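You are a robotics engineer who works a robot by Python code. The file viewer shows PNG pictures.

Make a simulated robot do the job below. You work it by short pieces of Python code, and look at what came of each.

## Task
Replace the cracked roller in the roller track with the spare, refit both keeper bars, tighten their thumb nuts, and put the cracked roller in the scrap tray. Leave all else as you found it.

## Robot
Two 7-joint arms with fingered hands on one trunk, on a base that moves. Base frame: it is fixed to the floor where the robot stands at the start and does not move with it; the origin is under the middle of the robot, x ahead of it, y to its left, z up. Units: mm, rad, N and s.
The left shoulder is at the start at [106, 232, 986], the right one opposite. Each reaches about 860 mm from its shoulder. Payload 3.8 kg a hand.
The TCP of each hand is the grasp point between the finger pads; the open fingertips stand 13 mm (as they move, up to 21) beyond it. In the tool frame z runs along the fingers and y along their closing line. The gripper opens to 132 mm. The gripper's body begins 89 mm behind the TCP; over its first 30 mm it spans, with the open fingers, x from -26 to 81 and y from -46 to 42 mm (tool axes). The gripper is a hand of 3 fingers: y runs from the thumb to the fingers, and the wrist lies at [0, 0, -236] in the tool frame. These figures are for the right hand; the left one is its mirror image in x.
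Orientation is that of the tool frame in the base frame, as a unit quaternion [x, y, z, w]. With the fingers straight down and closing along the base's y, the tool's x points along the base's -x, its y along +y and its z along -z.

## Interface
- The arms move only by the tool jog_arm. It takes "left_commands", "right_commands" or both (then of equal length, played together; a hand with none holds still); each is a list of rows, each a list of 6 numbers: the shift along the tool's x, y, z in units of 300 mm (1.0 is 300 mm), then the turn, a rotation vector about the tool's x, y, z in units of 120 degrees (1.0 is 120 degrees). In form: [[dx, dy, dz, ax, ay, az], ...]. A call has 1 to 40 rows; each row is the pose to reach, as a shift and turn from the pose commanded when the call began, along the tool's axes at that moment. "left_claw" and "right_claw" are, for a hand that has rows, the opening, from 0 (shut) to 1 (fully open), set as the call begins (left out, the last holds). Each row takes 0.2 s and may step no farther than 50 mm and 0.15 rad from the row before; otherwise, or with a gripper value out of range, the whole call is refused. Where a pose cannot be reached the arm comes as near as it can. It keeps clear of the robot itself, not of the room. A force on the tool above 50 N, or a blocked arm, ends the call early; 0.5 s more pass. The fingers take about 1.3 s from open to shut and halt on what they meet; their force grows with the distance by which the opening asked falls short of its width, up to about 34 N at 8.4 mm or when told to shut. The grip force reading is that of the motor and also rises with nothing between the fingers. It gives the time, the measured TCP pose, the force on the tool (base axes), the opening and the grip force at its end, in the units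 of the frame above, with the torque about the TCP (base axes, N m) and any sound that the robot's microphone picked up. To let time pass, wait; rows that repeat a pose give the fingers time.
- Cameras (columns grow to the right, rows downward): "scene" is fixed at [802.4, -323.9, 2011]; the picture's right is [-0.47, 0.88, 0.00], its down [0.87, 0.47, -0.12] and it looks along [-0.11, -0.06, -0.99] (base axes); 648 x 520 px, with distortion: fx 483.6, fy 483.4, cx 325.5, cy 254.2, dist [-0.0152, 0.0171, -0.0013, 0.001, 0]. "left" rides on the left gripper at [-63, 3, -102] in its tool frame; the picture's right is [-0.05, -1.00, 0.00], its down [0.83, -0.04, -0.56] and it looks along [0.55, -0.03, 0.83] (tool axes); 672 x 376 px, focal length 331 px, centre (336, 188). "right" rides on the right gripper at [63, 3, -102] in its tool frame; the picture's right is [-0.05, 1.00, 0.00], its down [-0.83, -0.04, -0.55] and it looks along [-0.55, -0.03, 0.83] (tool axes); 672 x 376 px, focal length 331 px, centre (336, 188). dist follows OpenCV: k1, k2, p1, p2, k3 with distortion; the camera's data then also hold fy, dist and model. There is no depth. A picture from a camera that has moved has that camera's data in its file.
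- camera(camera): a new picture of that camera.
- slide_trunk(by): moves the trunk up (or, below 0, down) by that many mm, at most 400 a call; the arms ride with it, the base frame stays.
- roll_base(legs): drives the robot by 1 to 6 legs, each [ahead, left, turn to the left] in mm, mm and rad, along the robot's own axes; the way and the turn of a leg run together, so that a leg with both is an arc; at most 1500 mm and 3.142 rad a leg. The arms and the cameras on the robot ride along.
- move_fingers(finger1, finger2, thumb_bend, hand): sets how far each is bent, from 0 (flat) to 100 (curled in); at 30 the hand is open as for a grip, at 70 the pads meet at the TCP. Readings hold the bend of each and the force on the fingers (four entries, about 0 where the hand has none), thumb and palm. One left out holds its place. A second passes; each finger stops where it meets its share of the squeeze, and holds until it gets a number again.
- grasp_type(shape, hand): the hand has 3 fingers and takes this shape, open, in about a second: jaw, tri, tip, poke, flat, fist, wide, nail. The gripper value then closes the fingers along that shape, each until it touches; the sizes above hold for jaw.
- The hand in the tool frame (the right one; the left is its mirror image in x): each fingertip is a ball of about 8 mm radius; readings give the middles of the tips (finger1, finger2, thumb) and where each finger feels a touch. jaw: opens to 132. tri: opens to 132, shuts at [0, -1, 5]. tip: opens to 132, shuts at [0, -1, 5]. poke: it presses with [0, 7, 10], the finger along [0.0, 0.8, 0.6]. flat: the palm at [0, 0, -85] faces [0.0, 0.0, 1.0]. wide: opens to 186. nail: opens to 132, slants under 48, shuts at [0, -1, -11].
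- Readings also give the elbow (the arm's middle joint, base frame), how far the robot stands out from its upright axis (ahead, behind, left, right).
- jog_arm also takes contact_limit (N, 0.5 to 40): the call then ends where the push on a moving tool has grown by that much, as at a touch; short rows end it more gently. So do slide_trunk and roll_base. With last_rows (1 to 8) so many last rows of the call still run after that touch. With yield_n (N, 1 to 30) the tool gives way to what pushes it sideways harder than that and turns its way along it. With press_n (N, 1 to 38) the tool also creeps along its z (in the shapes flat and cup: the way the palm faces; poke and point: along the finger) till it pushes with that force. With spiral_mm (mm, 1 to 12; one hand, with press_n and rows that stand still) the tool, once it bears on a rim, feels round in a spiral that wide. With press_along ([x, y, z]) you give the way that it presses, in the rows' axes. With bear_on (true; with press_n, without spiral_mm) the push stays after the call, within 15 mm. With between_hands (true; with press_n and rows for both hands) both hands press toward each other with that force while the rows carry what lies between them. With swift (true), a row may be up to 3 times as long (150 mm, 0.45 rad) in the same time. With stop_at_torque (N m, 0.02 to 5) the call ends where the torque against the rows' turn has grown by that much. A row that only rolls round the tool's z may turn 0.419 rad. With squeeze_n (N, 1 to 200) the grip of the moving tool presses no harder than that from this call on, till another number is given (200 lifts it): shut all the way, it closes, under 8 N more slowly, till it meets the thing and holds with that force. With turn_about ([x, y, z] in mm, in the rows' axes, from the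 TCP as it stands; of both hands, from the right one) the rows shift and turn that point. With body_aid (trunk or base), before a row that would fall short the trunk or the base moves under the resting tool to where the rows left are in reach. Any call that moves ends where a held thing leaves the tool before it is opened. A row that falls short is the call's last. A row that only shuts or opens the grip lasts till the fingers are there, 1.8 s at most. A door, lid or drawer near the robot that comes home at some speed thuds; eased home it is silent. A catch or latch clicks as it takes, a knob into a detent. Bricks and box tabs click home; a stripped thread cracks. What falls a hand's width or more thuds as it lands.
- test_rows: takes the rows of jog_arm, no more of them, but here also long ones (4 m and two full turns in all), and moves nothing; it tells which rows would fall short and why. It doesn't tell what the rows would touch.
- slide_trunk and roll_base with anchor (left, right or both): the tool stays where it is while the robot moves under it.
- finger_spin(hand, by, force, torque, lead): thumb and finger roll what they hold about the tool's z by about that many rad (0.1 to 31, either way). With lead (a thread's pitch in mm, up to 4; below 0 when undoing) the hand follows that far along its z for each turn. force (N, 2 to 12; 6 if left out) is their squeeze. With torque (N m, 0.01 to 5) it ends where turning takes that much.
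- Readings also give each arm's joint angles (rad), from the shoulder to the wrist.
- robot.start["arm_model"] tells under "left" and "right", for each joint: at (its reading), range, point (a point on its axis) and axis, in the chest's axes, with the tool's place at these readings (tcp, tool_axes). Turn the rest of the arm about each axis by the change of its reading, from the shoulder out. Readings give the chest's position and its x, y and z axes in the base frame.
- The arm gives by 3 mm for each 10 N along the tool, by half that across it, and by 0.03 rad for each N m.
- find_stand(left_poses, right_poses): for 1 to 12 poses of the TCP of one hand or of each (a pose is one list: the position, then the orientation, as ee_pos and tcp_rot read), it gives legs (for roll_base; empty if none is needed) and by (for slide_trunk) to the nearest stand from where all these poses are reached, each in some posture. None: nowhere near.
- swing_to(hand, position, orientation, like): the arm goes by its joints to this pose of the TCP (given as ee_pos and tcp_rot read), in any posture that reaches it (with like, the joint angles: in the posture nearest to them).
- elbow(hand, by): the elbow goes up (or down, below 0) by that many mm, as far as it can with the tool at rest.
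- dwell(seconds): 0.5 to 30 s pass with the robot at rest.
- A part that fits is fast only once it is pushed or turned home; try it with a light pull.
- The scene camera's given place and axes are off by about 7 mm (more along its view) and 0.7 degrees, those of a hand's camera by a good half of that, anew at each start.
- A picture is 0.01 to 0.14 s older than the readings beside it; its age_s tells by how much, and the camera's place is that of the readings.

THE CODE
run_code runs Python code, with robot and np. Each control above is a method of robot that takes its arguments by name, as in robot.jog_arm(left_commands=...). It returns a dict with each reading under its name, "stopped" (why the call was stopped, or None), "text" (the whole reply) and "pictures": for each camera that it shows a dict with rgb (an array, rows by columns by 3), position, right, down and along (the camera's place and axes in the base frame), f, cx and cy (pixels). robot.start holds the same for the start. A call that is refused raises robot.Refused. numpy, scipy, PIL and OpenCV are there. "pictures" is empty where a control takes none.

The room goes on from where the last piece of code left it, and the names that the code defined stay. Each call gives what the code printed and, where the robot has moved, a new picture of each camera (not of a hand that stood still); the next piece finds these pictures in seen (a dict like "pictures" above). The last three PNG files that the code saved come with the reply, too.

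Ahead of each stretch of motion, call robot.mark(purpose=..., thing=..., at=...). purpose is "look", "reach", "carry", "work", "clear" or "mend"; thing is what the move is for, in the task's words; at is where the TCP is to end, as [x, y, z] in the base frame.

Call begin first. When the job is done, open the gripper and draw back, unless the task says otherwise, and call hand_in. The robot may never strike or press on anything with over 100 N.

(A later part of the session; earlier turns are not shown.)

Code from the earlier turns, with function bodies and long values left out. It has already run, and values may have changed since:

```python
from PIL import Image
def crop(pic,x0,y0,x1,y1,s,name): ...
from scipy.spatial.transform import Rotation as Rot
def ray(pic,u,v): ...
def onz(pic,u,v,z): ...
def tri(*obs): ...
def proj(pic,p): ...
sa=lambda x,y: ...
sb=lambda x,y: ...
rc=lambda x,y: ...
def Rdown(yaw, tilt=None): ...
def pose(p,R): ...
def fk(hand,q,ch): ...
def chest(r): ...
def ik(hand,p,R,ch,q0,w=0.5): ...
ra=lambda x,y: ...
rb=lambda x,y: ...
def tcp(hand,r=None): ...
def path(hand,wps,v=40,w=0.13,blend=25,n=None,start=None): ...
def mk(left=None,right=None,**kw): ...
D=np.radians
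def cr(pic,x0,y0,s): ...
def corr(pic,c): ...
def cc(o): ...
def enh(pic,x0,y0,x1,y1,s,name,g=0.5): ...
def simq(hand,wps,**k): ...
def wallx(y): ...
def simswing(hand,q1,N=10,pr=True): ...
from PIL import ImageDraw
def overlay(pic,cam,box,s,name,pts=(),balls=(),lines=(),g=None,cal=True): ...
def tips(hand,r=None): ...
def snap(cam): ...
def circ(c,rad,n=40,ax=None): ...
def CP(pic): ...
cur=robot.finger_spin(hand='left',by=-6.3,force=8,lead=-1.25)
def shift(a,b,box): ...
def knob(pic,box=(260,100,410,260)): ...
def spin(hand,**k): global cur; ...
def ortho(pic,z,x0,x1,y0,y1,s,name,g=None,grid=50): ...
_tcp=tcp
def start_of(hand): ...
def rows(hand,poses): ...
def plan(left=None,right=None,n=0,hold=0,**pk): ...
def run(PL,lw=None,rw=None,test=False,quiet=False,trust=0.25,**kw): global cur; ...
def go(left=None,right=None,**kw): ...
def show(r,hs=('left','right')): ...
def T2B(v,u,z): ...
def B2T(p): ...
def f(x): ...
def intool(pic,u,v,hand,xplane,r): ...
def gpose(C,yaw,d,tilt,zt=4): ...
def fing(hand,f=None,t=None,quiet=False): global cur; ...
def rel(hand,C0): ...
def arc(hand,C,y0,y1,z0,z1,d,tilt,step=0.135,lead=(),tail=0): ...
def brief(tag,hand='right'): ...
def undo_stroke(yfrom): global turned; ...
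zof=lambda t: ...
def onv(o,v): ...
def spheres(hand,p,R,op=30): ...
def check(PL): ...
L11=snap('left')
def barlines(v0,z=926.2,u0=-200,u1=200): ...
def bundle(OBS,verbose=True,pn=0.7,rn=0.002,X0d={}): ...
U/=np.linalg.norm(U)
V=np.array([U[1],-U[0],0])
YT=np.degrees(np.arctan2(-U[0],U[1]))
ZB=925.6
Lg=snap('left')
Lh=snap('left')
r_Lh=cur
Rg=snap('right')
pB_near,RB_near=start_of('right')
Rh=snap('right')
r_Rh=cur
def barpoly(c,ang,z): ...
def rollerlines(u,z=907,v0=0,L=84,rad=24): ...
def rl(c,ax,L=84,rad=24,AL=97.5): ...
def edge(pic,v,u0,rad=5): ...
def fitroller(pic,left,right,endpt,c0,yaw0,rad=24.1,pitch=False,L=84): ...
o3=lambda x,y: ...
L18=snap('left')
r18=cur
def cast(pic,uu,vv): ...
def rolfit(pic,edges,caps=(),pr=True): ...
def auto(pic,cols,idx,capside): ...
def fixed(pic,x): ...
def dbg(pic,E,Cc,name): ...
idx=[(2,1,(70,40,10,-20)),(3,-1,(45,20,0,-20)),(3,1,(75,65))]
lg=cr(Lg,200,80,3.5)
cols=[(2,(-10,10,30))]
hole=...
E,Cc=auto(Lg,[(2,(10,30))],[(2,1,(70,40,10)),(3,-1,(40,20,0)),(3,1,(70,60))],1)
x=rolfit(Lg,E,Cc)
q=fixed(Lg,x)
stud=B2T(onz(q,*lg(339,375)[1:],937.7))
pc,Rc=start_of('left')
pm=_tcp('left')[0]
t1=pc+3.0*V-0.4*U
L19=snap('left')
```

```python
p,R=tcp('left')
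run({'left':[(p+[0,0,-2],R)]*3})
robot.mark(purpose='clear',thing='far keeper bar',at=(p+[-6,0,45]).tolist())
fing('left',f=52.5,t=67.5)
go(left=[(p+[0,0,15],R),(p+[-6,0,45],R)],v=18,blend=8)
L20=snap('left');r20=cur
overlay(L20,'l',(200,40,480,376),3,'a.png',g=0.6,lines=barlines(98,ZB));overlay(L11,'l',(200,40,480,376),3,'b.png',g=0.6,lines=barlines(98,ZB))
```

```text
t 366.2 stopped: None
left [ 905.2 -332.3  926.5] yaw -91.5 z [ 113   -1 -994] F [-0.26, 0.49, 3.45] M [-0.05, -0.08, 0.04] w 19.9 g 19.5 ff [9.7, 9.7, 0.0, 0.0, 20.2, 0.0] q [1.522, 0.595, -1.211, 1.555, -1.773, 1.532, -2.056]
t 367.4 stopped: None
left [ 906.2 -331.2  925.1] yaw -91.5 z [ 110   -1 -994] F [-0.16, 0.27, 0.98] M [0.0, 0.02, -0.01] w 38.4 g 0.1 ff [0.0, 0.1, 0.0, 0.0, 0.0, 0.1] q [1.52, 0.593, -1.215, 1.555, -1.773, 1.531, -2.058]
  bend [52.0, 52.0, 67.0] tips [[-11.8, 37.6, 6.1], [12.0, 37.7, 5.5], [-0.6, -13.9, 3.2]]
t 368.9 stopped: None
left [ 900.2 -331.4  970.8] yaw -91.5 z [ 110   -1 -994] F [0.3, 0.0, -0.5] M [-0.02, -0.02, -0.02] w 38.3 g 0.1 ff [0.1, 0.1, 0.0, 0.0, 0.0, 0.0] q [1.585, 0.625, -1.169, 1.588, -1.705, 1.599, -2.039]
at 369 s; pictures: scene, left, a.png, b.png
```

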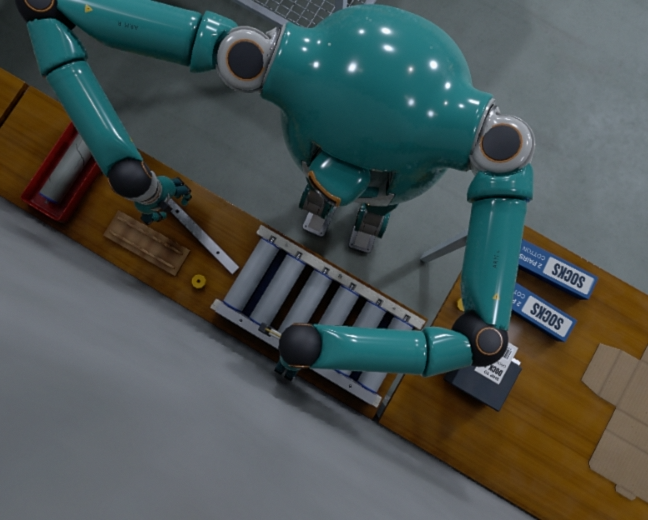

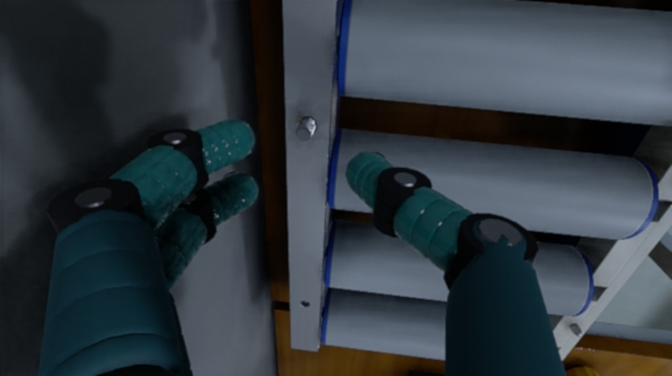

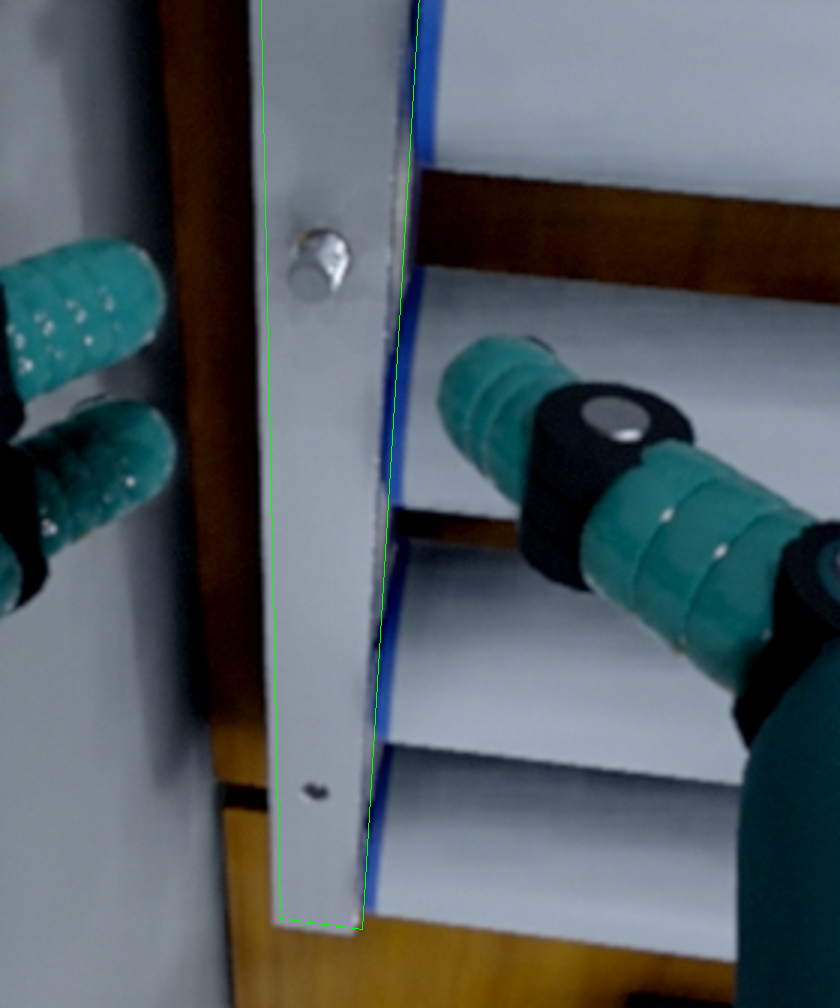

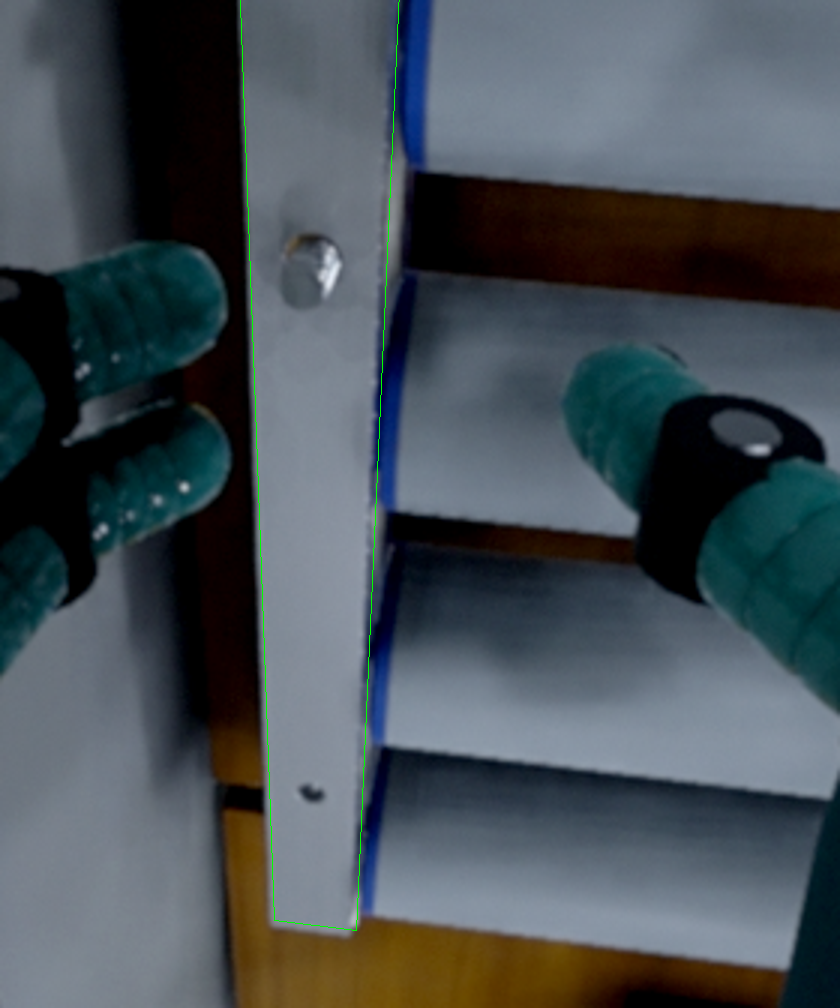

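```python
pNp=np.array([635.8,-43.8,876.2]);RNp=Rdown(D(-10))
WL=[(T2B(40,40,1000),Rdown(D(-70))),([660,-70,985],RNp),(pNp+[0,0,55],RNp)]
pBar2=np.array([766.2,-741.2,875.3]);RBar2=Rdown(D(73.7))
WR=[(pBar2+[0,0,16],RBar2)]
PL=plan(left=WL,right=WR,blend=30);check(PL);run(PL,test=True)
robot.mark(purpose='reach',thing='near keeper bar and near thumb nut',at=pBar2.tolist())
run(PL,lw=46)
go(right=[(pBar2+[0,0,-0.5],RBar2)],v=4,contact_limit=3)
print(cur['right_fingertips'],[t for t in tips('right')])
Rx=snap('right');L21=snap('left');r21=cur
overlay(Rx,'r',(200,0,480,376),3,'a.png',g=0.6,balls=[(t,7.5) for t in tips('right')])
```

```text
wall {'left': np.float64(12.2), 'right': np.float64(120.7)} hands 316.2
15 rows every row is in reach
t 372.4 stopped: None
left [636.6 -43.6 932.3] yaw -10.2 z [    2    -2 -1000] F [-0.4, 0.0, 1.1] M [0.01, -0.01, -0.01] w 45.8 g 0.0 ff [0.0, 0.0, 0.1, 0.0, 0.0, 0.0] q [0.963, 1.869, -1.009, 2.45, -1.529, 1.215, -1.005]
right [ 767.5 -741.2  890.4] yaw 74.0 z [    1     8 -1000] F [0.4, -0.2, 0.4] M [0.0, 0.0, -0.02] w 39.3 g 0.0 ff [0.0, 0.0, 0.1, 0.0, 0.0, 0.0] q [1.269, 1.772, -1.468, 2.33, -1.641, 1.117, 1.29]
t 374.1 stopped: None
right [ 767.4 -741.7  874.4] yaw 74.0 z [    1     8 -1000] F [0.6, 0.9, 0.8] M [-0.01, 0.0, -0.01] w 39.3 g 0.0 ff [0.3, 0.1, 0.0, 0.0, 0.0, 0.1] q [1.237, 1.745, -1.482, 2.316, -1.684, 1.089, 1.304]
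[[12.7, 28.8, 4.5], [-12.5, 28.2, 5.0], [-0.4, -29.1, 4.5]] [array([ 736.22, -745.93,  869.83]), array([ 743.75, -721.87,  869.54]), array([ 795.49, -749.3 ,  869.87])]
at 374 s; pictures: scene, right, left, a.png
```

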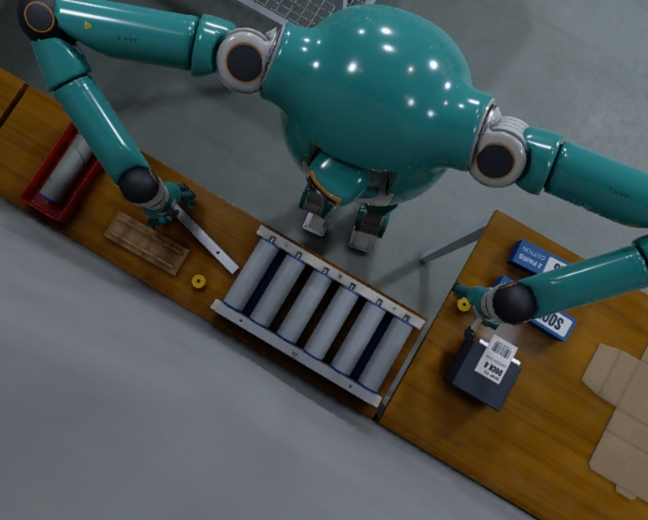

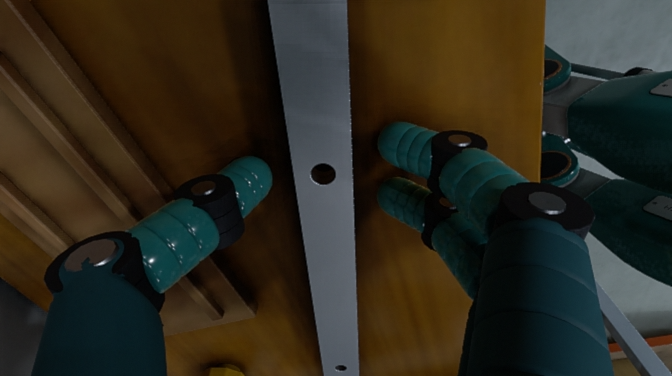

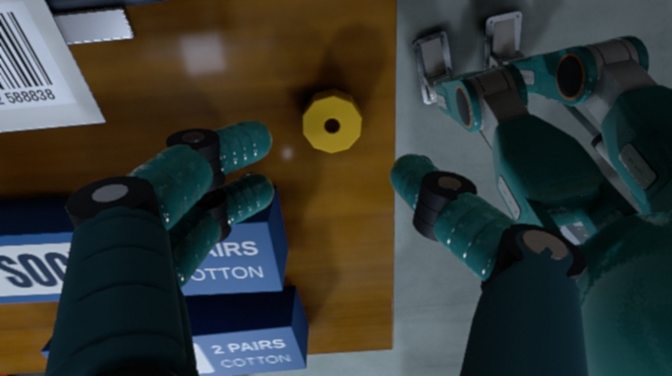

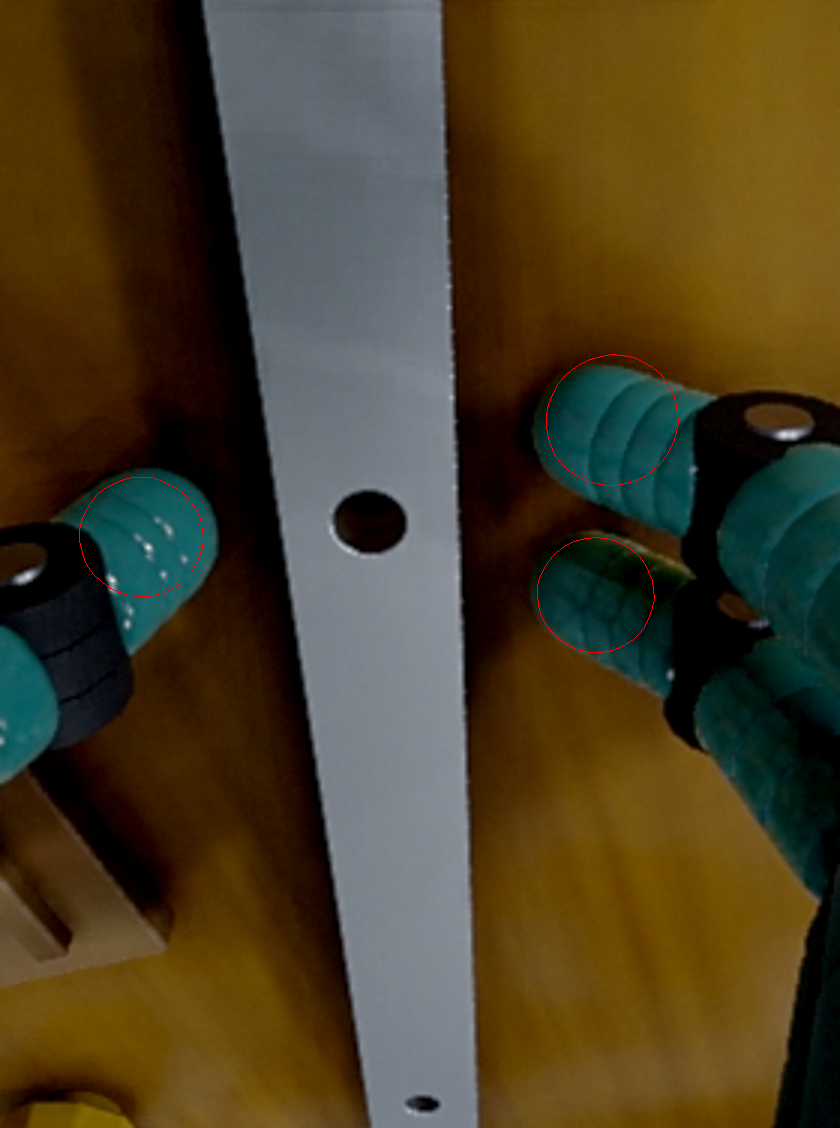

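```python
pc,Rc=start_of('right');pc=pc+[0,0,-0.8]
run({'right':[(pc,Rc)]*6},rw=0,squeeze_n=24);print(cur['right_fingertips'],cur.get('right_touch'))
if cur['right_gripper_force']>12:
    robot.mark(purpose='carry',thing='near keeper bar',at=pB_near.tolist())
    go(right=[(pc+[0,0,20],Rc)],v=6,hold=2);print(cur['right_fingertips'],cur.get('right_touch'))
    Rx=snap('right');overlay(Rx,'r',(200,0,480,376),3,'a.png',g=0.6)
```

```text
t 375.9 stopped: None
right [ 767.6 -741.4  874.6] yaw 74.1 z [   -5     4 -1000] F [0.56, -0.24, 2.17] M [0.0, -0.05, -0.02] w 18.7 g 24.2 ff [10.4, 11.0, 0.1, 0.1, 22.8, 0.0] q [1.237, 1.738, -1.482, 2.313, -1.684, 1.098, 1.309]
[[12.0, 15.6, 5.1], [-12.3, 16.7, 4.1], [-0.1, -16.5, 3.2]] [[11.7, 11.4, 4.3], [-10.9, 11.5, 4.7], [-0.2, -10.8, 4.4]]
t 377.6 stopped: None
right [ 766.6 -742.6  893.6] yaw 74.1 z [   -5     4 -1000] F [-0.09, -0.16, -2.05] M [-0.01, 0.03, -0.04] w 16.1 g 23.7 ff [7.8, 8.6, 0.0, 0.0, 22.0, 0.0] q [1.265, 1.773, -1.45, 2.334, -1.63, 1.134, 1.288]
[[12.6, 12.2, 2.7], [-12.4, 11.7, 3.0], [-0.2, -12.3, 2.1]] [[12.4, 7.0, 4.2], [-11.8, 6.8, 5.2], [-0.6, -13.1, 11.3]]
at 378 s; pictures: scene, right, a.png
```

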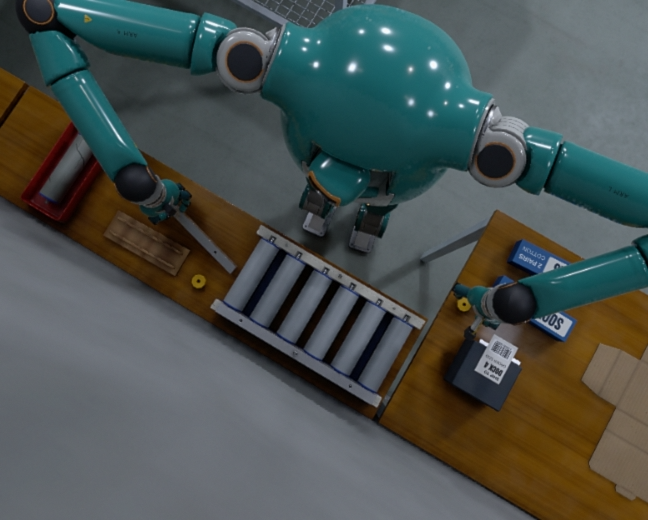

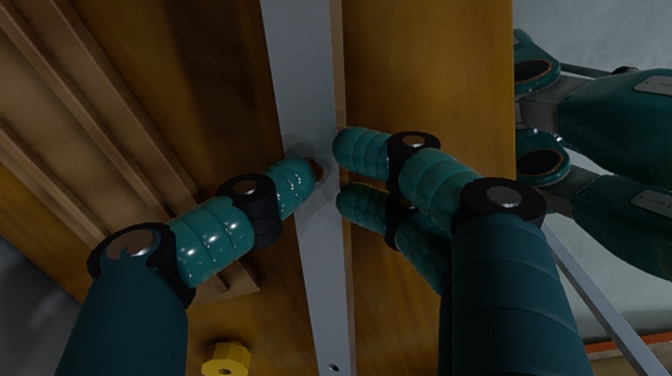

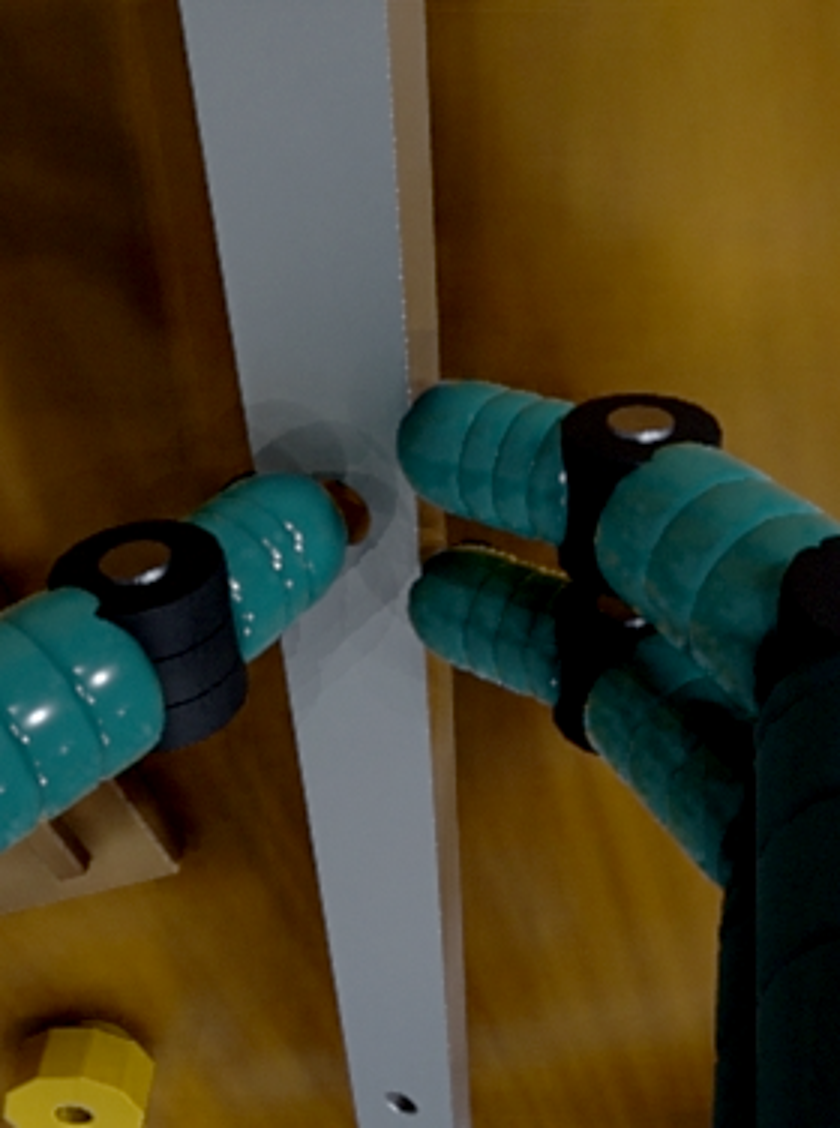

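```python
robot.mark(purpose='mend',thing='near keeper bar',at=pc.tolist())
go(right=[(pc+[0,0,1],Rc)],v=4,contact_limit=3);print(cur['right_fingertips'],cur.get('right_touch'))
Rx=snap('right');overlay(Rx,'r',(200,0,480,376),3,'a.png',g=0.6)
```

```text
t 379.4 stopped: stopped in row 6 (right hand): the force on the tool changed by as much as was asked; the commanded pose now lies on the row's line, as far along as the tool got
right [ 767.7 -741.5  879.2] yaw 74.0 z [    6    -1 -1000] F [-0.6, -0.1, -2.4] M [-0.02, 0.06, 0.02] w 15.2 g 24.2 ff [8.2, 9.0, 0.0, 0.0, 21.7, 0.0] q [1.236, 1.752, -1.463, 2.33, -1.682, 1.108, 1.314]
[[12.2, 11.9, 4.3], [-12.5, 12.1, 4.9], [-0.3, -10.5, 2.2]] [[12.2, 7.0, 5.3], [-11.6, 7.3, 5.2], [-1.6, -12.8, 11.9]]
at 379 s; pictures: scene, right, a.png
```

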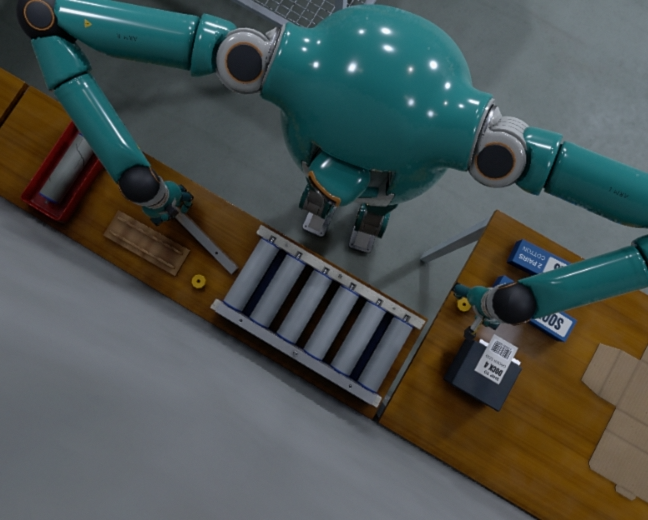

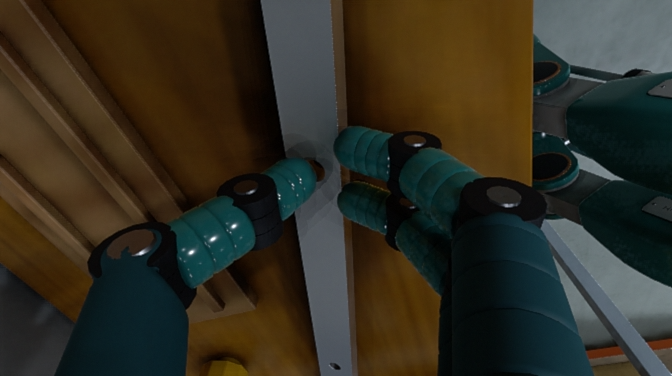

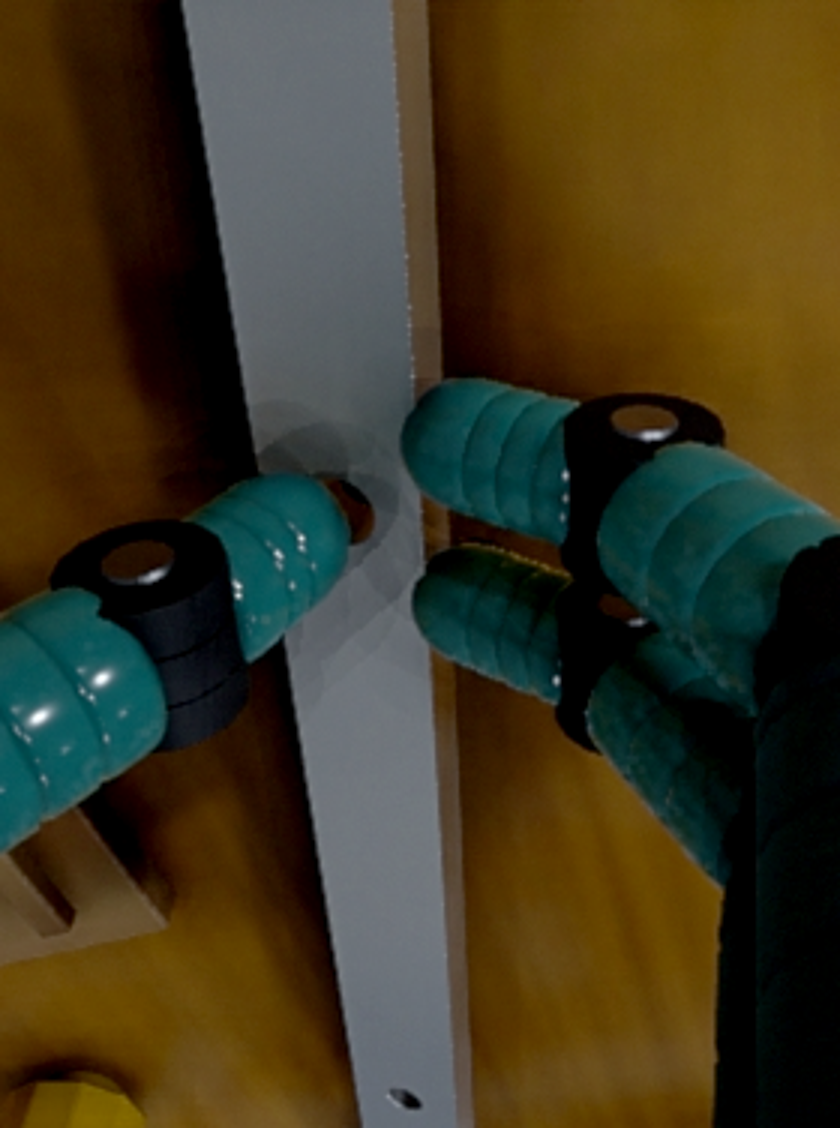

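```python
p,R=tcp('right');Rt=RBar2*Rot.from_euler('x',D(-2.5))
run({'right':[(p,R)]*2+[(p,Rt)]*2},rw=40)
Rx=snap('right');overlay(Rx,'r',(200,0,480,376),3,'a.png',g=0.6,balls=[(t,7.5) for t in tips('right')])
print(cur['right_fingertips'],tips('right'))
```

```text
t 381.2 stopped: None
right [ 766.6 -740.6  880.5] yaw 73.5 z [ -46   15 -999] F [0.1, -0.2, 0.0] M [0.01, 0.02, 0.03] w 39.6 g 0.0 ff [0.0, 0.0, 0.0, 0.0, 0.1, 0.0] q [1.239, 1.737, -1.459, 2.286, -1.607, 1.126, 1.267]
[[11.8, 26.7, 5.2], [-12.0, 26.1, 5.1], [0.4, -29.1, 4.2]] [array([ 737.44, -744.25,  876.59]), array([ 744.78, -721.61,  876.7 ]), array([ 794.16, -749.18,  874.88])]
at 381 s; pictures: scene, right, a.png
```

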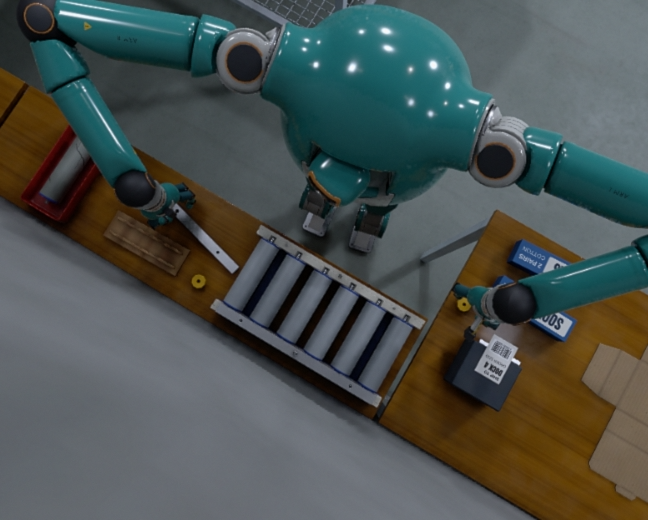

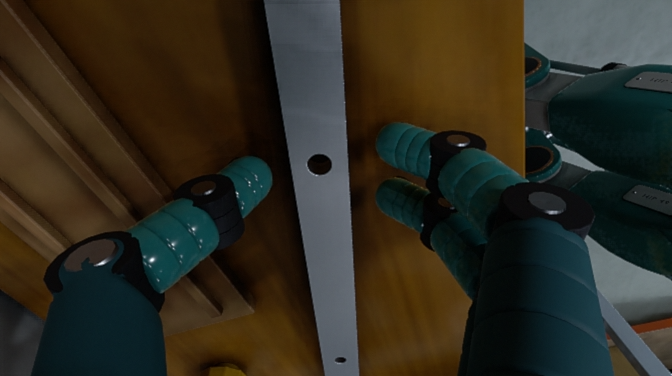

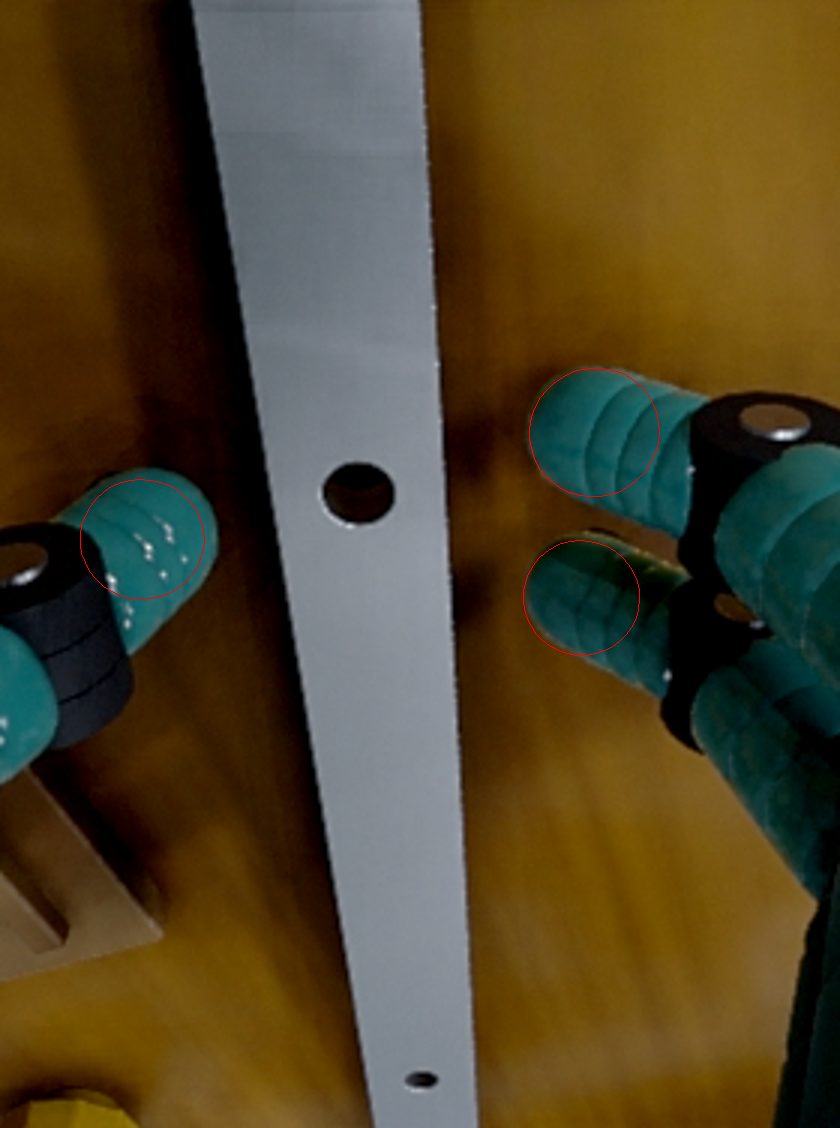

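```python
pc,Rc=start_of('right');pc=np.array([pc[0]+0.5,pc[1]-0.5,875.5])
run({'right':[(pc,Rt)]*2},rw=33)
run({'right':[start_of('right')]*6},press_n=6);print(cur['right_fingertips'],[t[2] for t in tips('right')])
run({'right':[start_of('right')]*6},rw=0,squeeze_n=12,press_n=6);print(cur['right_fingertips'],[t[2] for t in tips('right')],cur.get('right_touch'))
Rx=snap('right');overlay(Rx,'r',(200,0,480,376),3,'a.png',g=0.6,balls=[(t,7.5) for t in tips('right')])
```

```text
t 382.0 stopped: None
right [ 766.5 -742.3  875.9] yaw 73.3 z [ -46   15 -999] F [0.2, 0.5, -0.3] M [-0.03, 0.01, 0.01] w 32.6 g 0.0 ff [0.1, 0.0, 0.0, 0.0, 0.0, 0.0] q [1.232, 1.731, -1.463, 2.281, -1.616, 1.119, 1.267]
t 383.3 stopped: None
right [ 767.1 -741.9  874.9] yaw 73.5 z [ -38   14 -999] F [0.13, -0.53, 5.11] M [-0.08, -0.15, -0.02] w 32.6 g 0.0 ff [0.0, 0.1, 0.1, 0.1, 6.5, 0.1] q [1.229, 1.73, -1.463, 2.283, -1.628, 1.115, 1.274]
[[12.3, 24.2, 5.5], [-12.3, 23.8, 5.3], [-0.2, -24.8, 4.2]] [np.float64(870.3489803574375), np.float64(870.599345748113), np.float64(869.701929742951)]
t 385.5 stopped: None
right [ 768.4 -743.3  874.7] yaw 73.5 z [ -42   13 -999] F [1.11, 0.24, 5.12] M [-0.04, -0.1, 0.01] w 19.3 g 12.2 ff [5.9, 5.6, 0.1, 0.1, 15.6, 0.0] q [1.227, 1.73, -1.461, 2.278, -1.625, 1.114, 1.269]
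[[11.9, 16.3, 5.3], [-11.4, 16.3, 5.3], [0.1, -18.3, 2.8]] [np.float64(870.1205488057394), np.float64(870.1369103469248), np.float64(871.0902188460916)] [[11.2, 10.8, 4.8], [-12.5, 11.2, 5.4], [-0.2, -13.9, 6.9]]
at 386 s; pictures: scene, right, a.png
```

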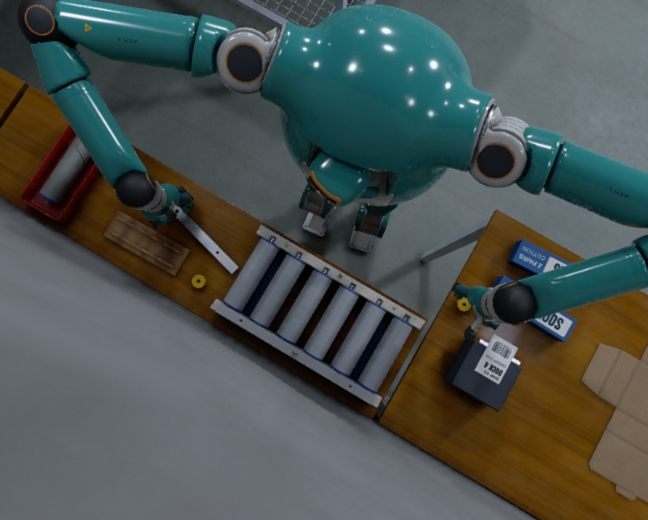

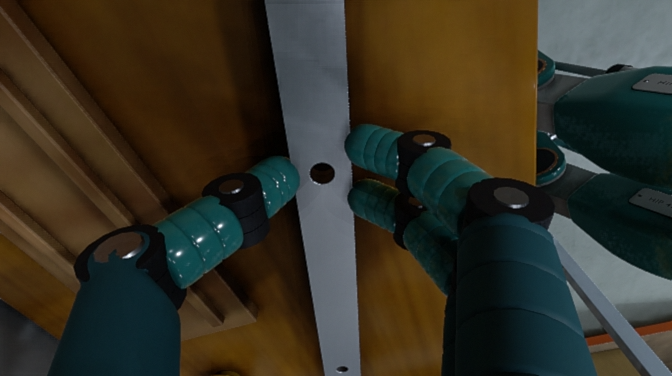

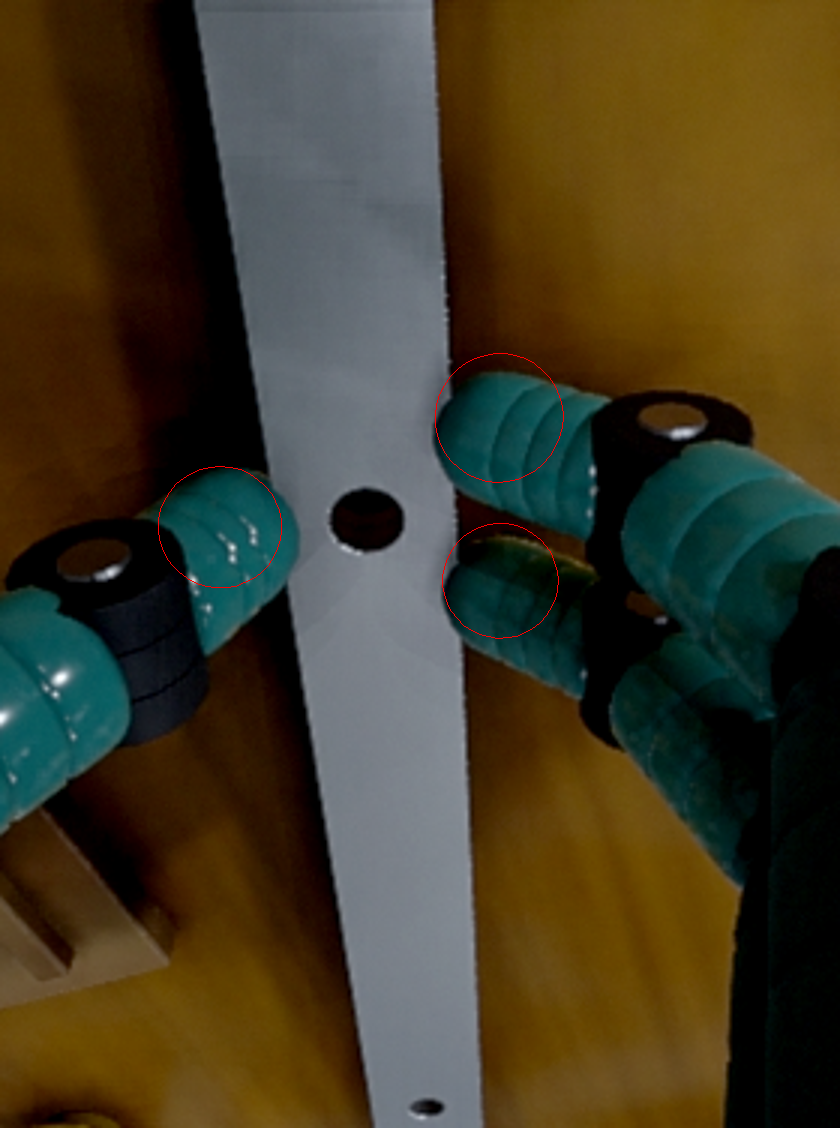

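```python
pc,Rc=tcp('right')
robot.mark(purpose='carry',thing='near keeper bar',at=pB_near.tolist())
go(right=[(pc+[0,0,10],Rc)],v=4,hold=3);print(cur['right_fingertips'],cur.get('right_touch'))
Rx=snap('right');overlay(Rx,'r',(200,0,480,376),3,'a.png',g=0.6)
```

```text
t 387.2 stopped: None
right [ 767.1 -742.8  883.4] yaw 73.3 z [ -45   14 -999] F [0.15, 0.24, -2.3] M [-0.02, -0.03, -0.03] w 19.5 g 11.9 ff [5.0, 4.9, 0.0, 0.1, 9.9, 0.1] q [1.239, 1.744, -1.449, 2.286, -1.599, 1.133, 1.26]
[[11.9, 16.3, 5.3], [-11.4, 16.3, 5.3], [0.1, -18.3, 2.8]] [[10.6, 10.4, 6.0], [-11.7, 10.1, 6.0], [0.0, -12.1, 5.5]]
at 387 s; pictures: scene, right, a.png
```

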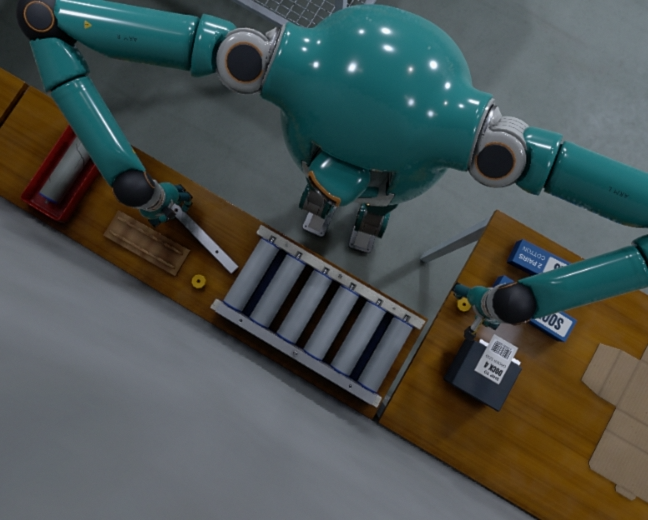

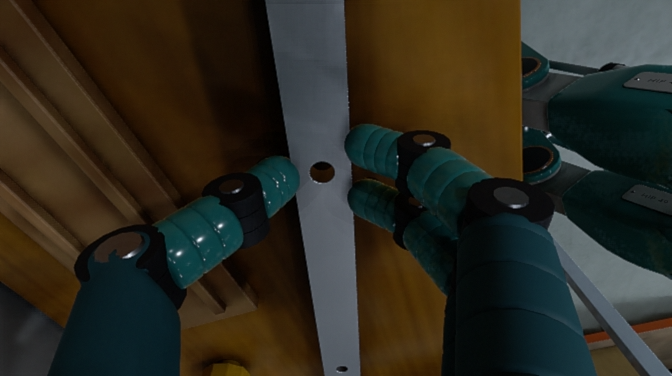

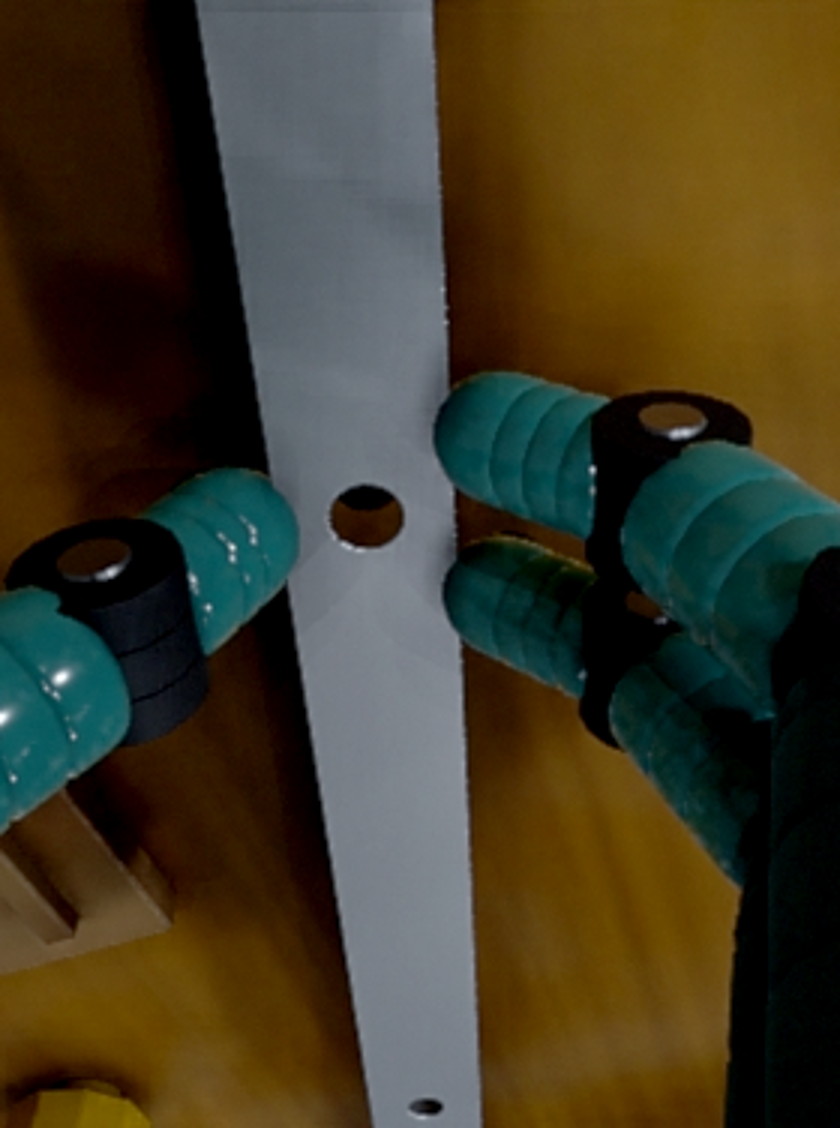

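```python
Ra=Rx
go(right=[(pc+[0,0,80],Rc)],v=16);print(cur['right_fingertips'],cur.get('right_touch'))
Rb=snap('right')
print(shift(Ra,Rb,(306,158,338,186)),shift(Ra,Rb,(330,360,354,376)))
overlay(Rb,'r',(200,0,480,376),3,'a.png',g=0.6)
```

```text
t 389.0 stopped: None
right [ 768.2 -741.8  955.9] yaw 73.3 z [ -45   14 -999] F [0.9, 0.6, -1.9] M [0.01, -0.04, -0.02] w 19.4 g 11.6 ff [5.0, 4.9, 0.0, 0.0, 9.7, 0.0] q [1.346, 1.84, -1.332, 2.314, -1.408, 1.286, 1.203]
[[11.9, 16.3, 5.3], [-11.4, 16.3, 5.3], [0.1, -18.3, 2.8]] [[11.6, 9.6, 5.6], [-11.7, 10.2, 6.5], [0.3, -11.8, 5.0]]
(array([-0.02, -0.  ]), 0.929) (array([-0.08, -0.03]), 0.995)
at 389 s; pictures: scene, right, a.png
```

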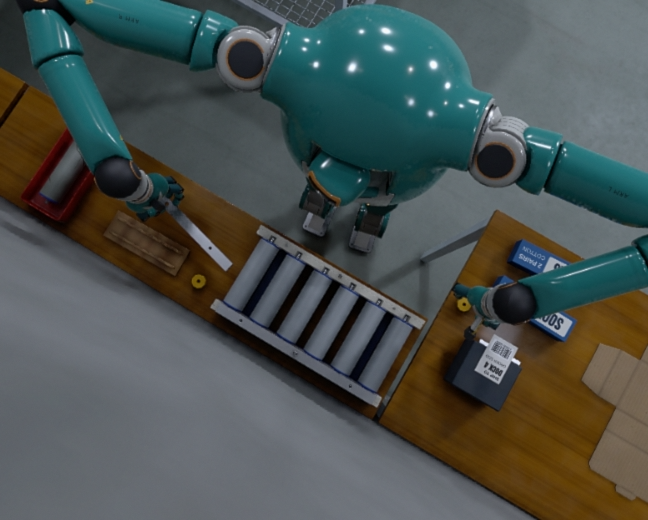

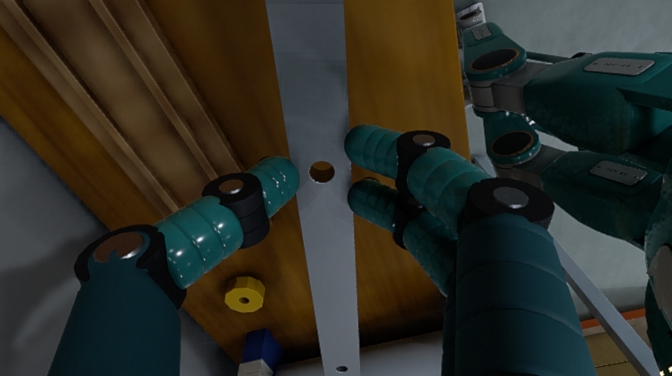

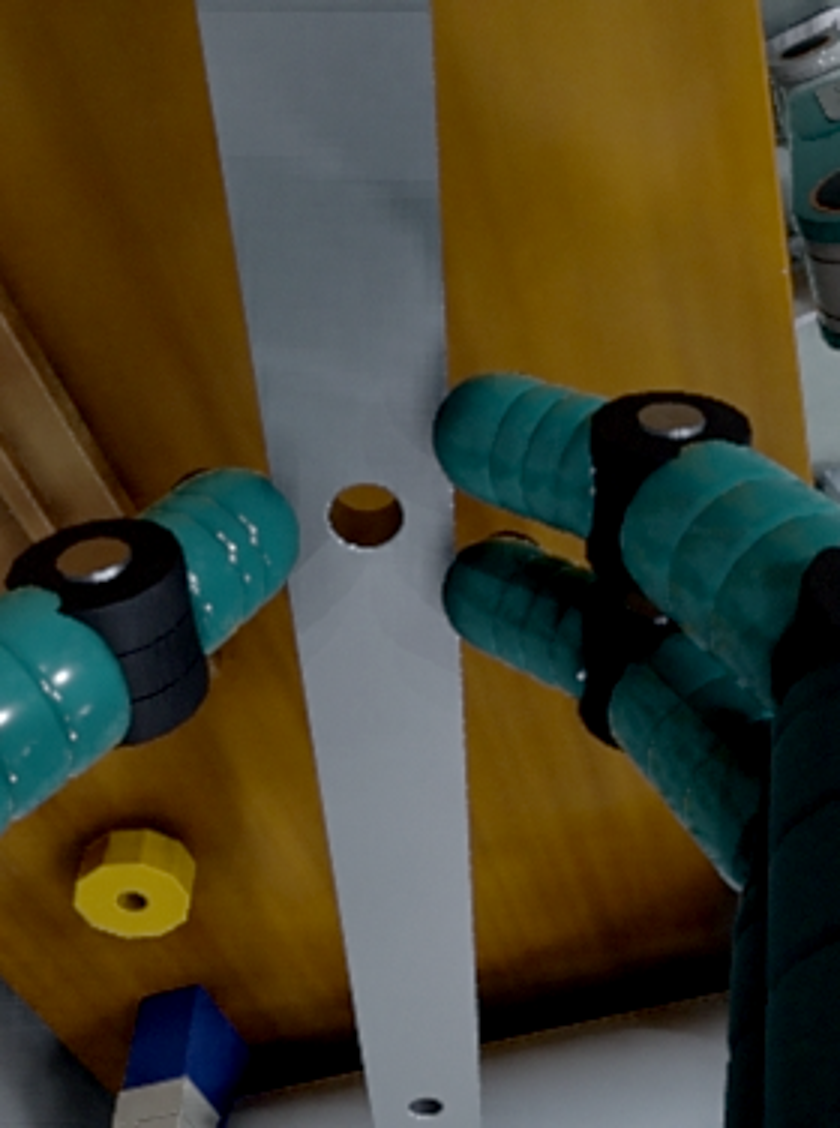

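```python
p,R=_tcp('right');q=CP(Rb);h=onz(q,321.5,171.5,p[2]-4.2);pn=onz(q,341.6,368.6,p[2]-4.2)
yb=np.degrees(np.arctan2(-(pn-h)[0],(pn-h)[1]));print(h-p,np.linalg.norm(pn-h),yb)
p0,R0c=_tcp('right',r_Rh);q0=CP(Rh);h0=onz(q0,320.7,176.3,p0[2]-2.1);pn0=onz(q0,339.7,373.3,p0[2]-2.1);yb0=np.degrees(np.arctan2(-(pn0-h0)[0],(pn0-h0)[1]));print('first grip',B2T(h0),np.linalg.norm(pn0-h0),yb0,YT)
Rz=Rot.from_euler('z',D(YT-yb));Rn=Rz*R
offh=Rz.apply(h-p);tgt=T2B(-98,0,0)-offh;tgt[2]=957
print(tgt,B2T(tgt))
W=[(p+[-3,15,10],R),(tgt+[0,-25,10],Rn),(tgt,Rn)]
PL=plan(right=W,blend=15,v=30);check(PL);run(PL,test=True);run(PL)
R22=snap('right');r22=cur
print(shift(Ra,R22,(306,158,338,186)),shift(Ra,R22,(330,360,354,376)))
idxR=[(2,1,(-70,-40,-10,20)),(3,-1,(-45,-20,0,20)),(3,1,(-75,-68))]
for n,pic,r,dz,hh,pp2 in (('Rh',Rh,r_Rh,-2.1,(320.7,176.3),(339.7,373.3)),('now',R22,r22,-4.2,(321.5,171.5),(341.6,368.6))):
    E,Cc=auto(pic,[(2,(-10,10,30))],idxR,-1);x=rolfit(pic,E,Cc);q=fixed(pic,x);z=_tcp('right',r)[0][2]+dz+x[2]
    print(n,'hole',B2T(onz(q,*hh,z)),'pin',B2T(onz(q,*pp2,z)))
dbg(R22,E,Cc,'a.png')
E,Cc=auto(Rg,[(2,(10,30))],[(2,1,(-70,-40,-10)),(3,-1,(-40,-20,0)),(3,1,(-70,-60))],-1);x=rolfit(Rg,E,Cc);q=fixed(Rg,x);rg=cr(Rg,200,0,3)
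print('stud',B2T(onz(q,*rg(357,595)[1:],937.7)),'hole',B2T(onz(q,*rg(370,531)[1:],ZB)))
dbg(Rg,E,Cc,'b.png')
```

```text
[-1.32 -2.53 -4.2 ] 136.88594021616893 -16.231931560173766
first grip [-98.24  -0.24 955.6 ] 140.5341132019885 -1.6985093911678728 -1.6810979894403952
[ 721.89 -324.86  957.  ] [-97.45   2.8  957.  ]
wall {'left': np.float64(250.0), 'right': np.float64(118.6)} hands 198.4
17 rows every row is in reach
t 390.8 stopped: stopped in row 7 (right hand): the held thing left the tool; the commanded pose is now the measured one
right [ 751.3 -624.2  964.6] yaw 77.4 z [ -49    7 -999] F [0.3, -0.8, 0.6] M [0.01, 0.04, -0.02] w 1.8 g 0.2 ff [0.1, 0.1, 0.1, 0.1, 0.0, 0.0] q [1.464, 1.473, -1.278, 2.4, -1.438, 1.407, 1.609]
Traceback (most recent call last):
  File "code84", line 11, in <module>
    print(shift(Ra,R22,(306,158,338,186)),shift(Ra,R22,(330,360,354,376)))
          ~~~~~^^^^^^^^^^^^^^^^^^^^^^^^^^
  File "code25", line 8, in shift
    cc_,W=cv2.findTransformECC(A[y0:y1,x0:x1],B,W,cv2.MOTION_TRANSLATION,(3,100,1e-6),None,3)
          ~~~~~~~~~~~~~~~~~~~~^^^^^^^^^^^^^^^^^^^^^^^^^^^^^^^^^^^^^^^^^^^^^^^^^^^^^^^^^^^^^^^
cv2.error: OpenCV(4.12.0) /io/opencv/modules/video/src/ecc.cpp:589: error: (-7:Iterations do not converge) The algorithm stopped before its convergence. The correlation is going to be minimized. Images may be uncorrelated or non-overlapped in function 'findTransformECC'
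at 391 s; pictures: scene, right
```

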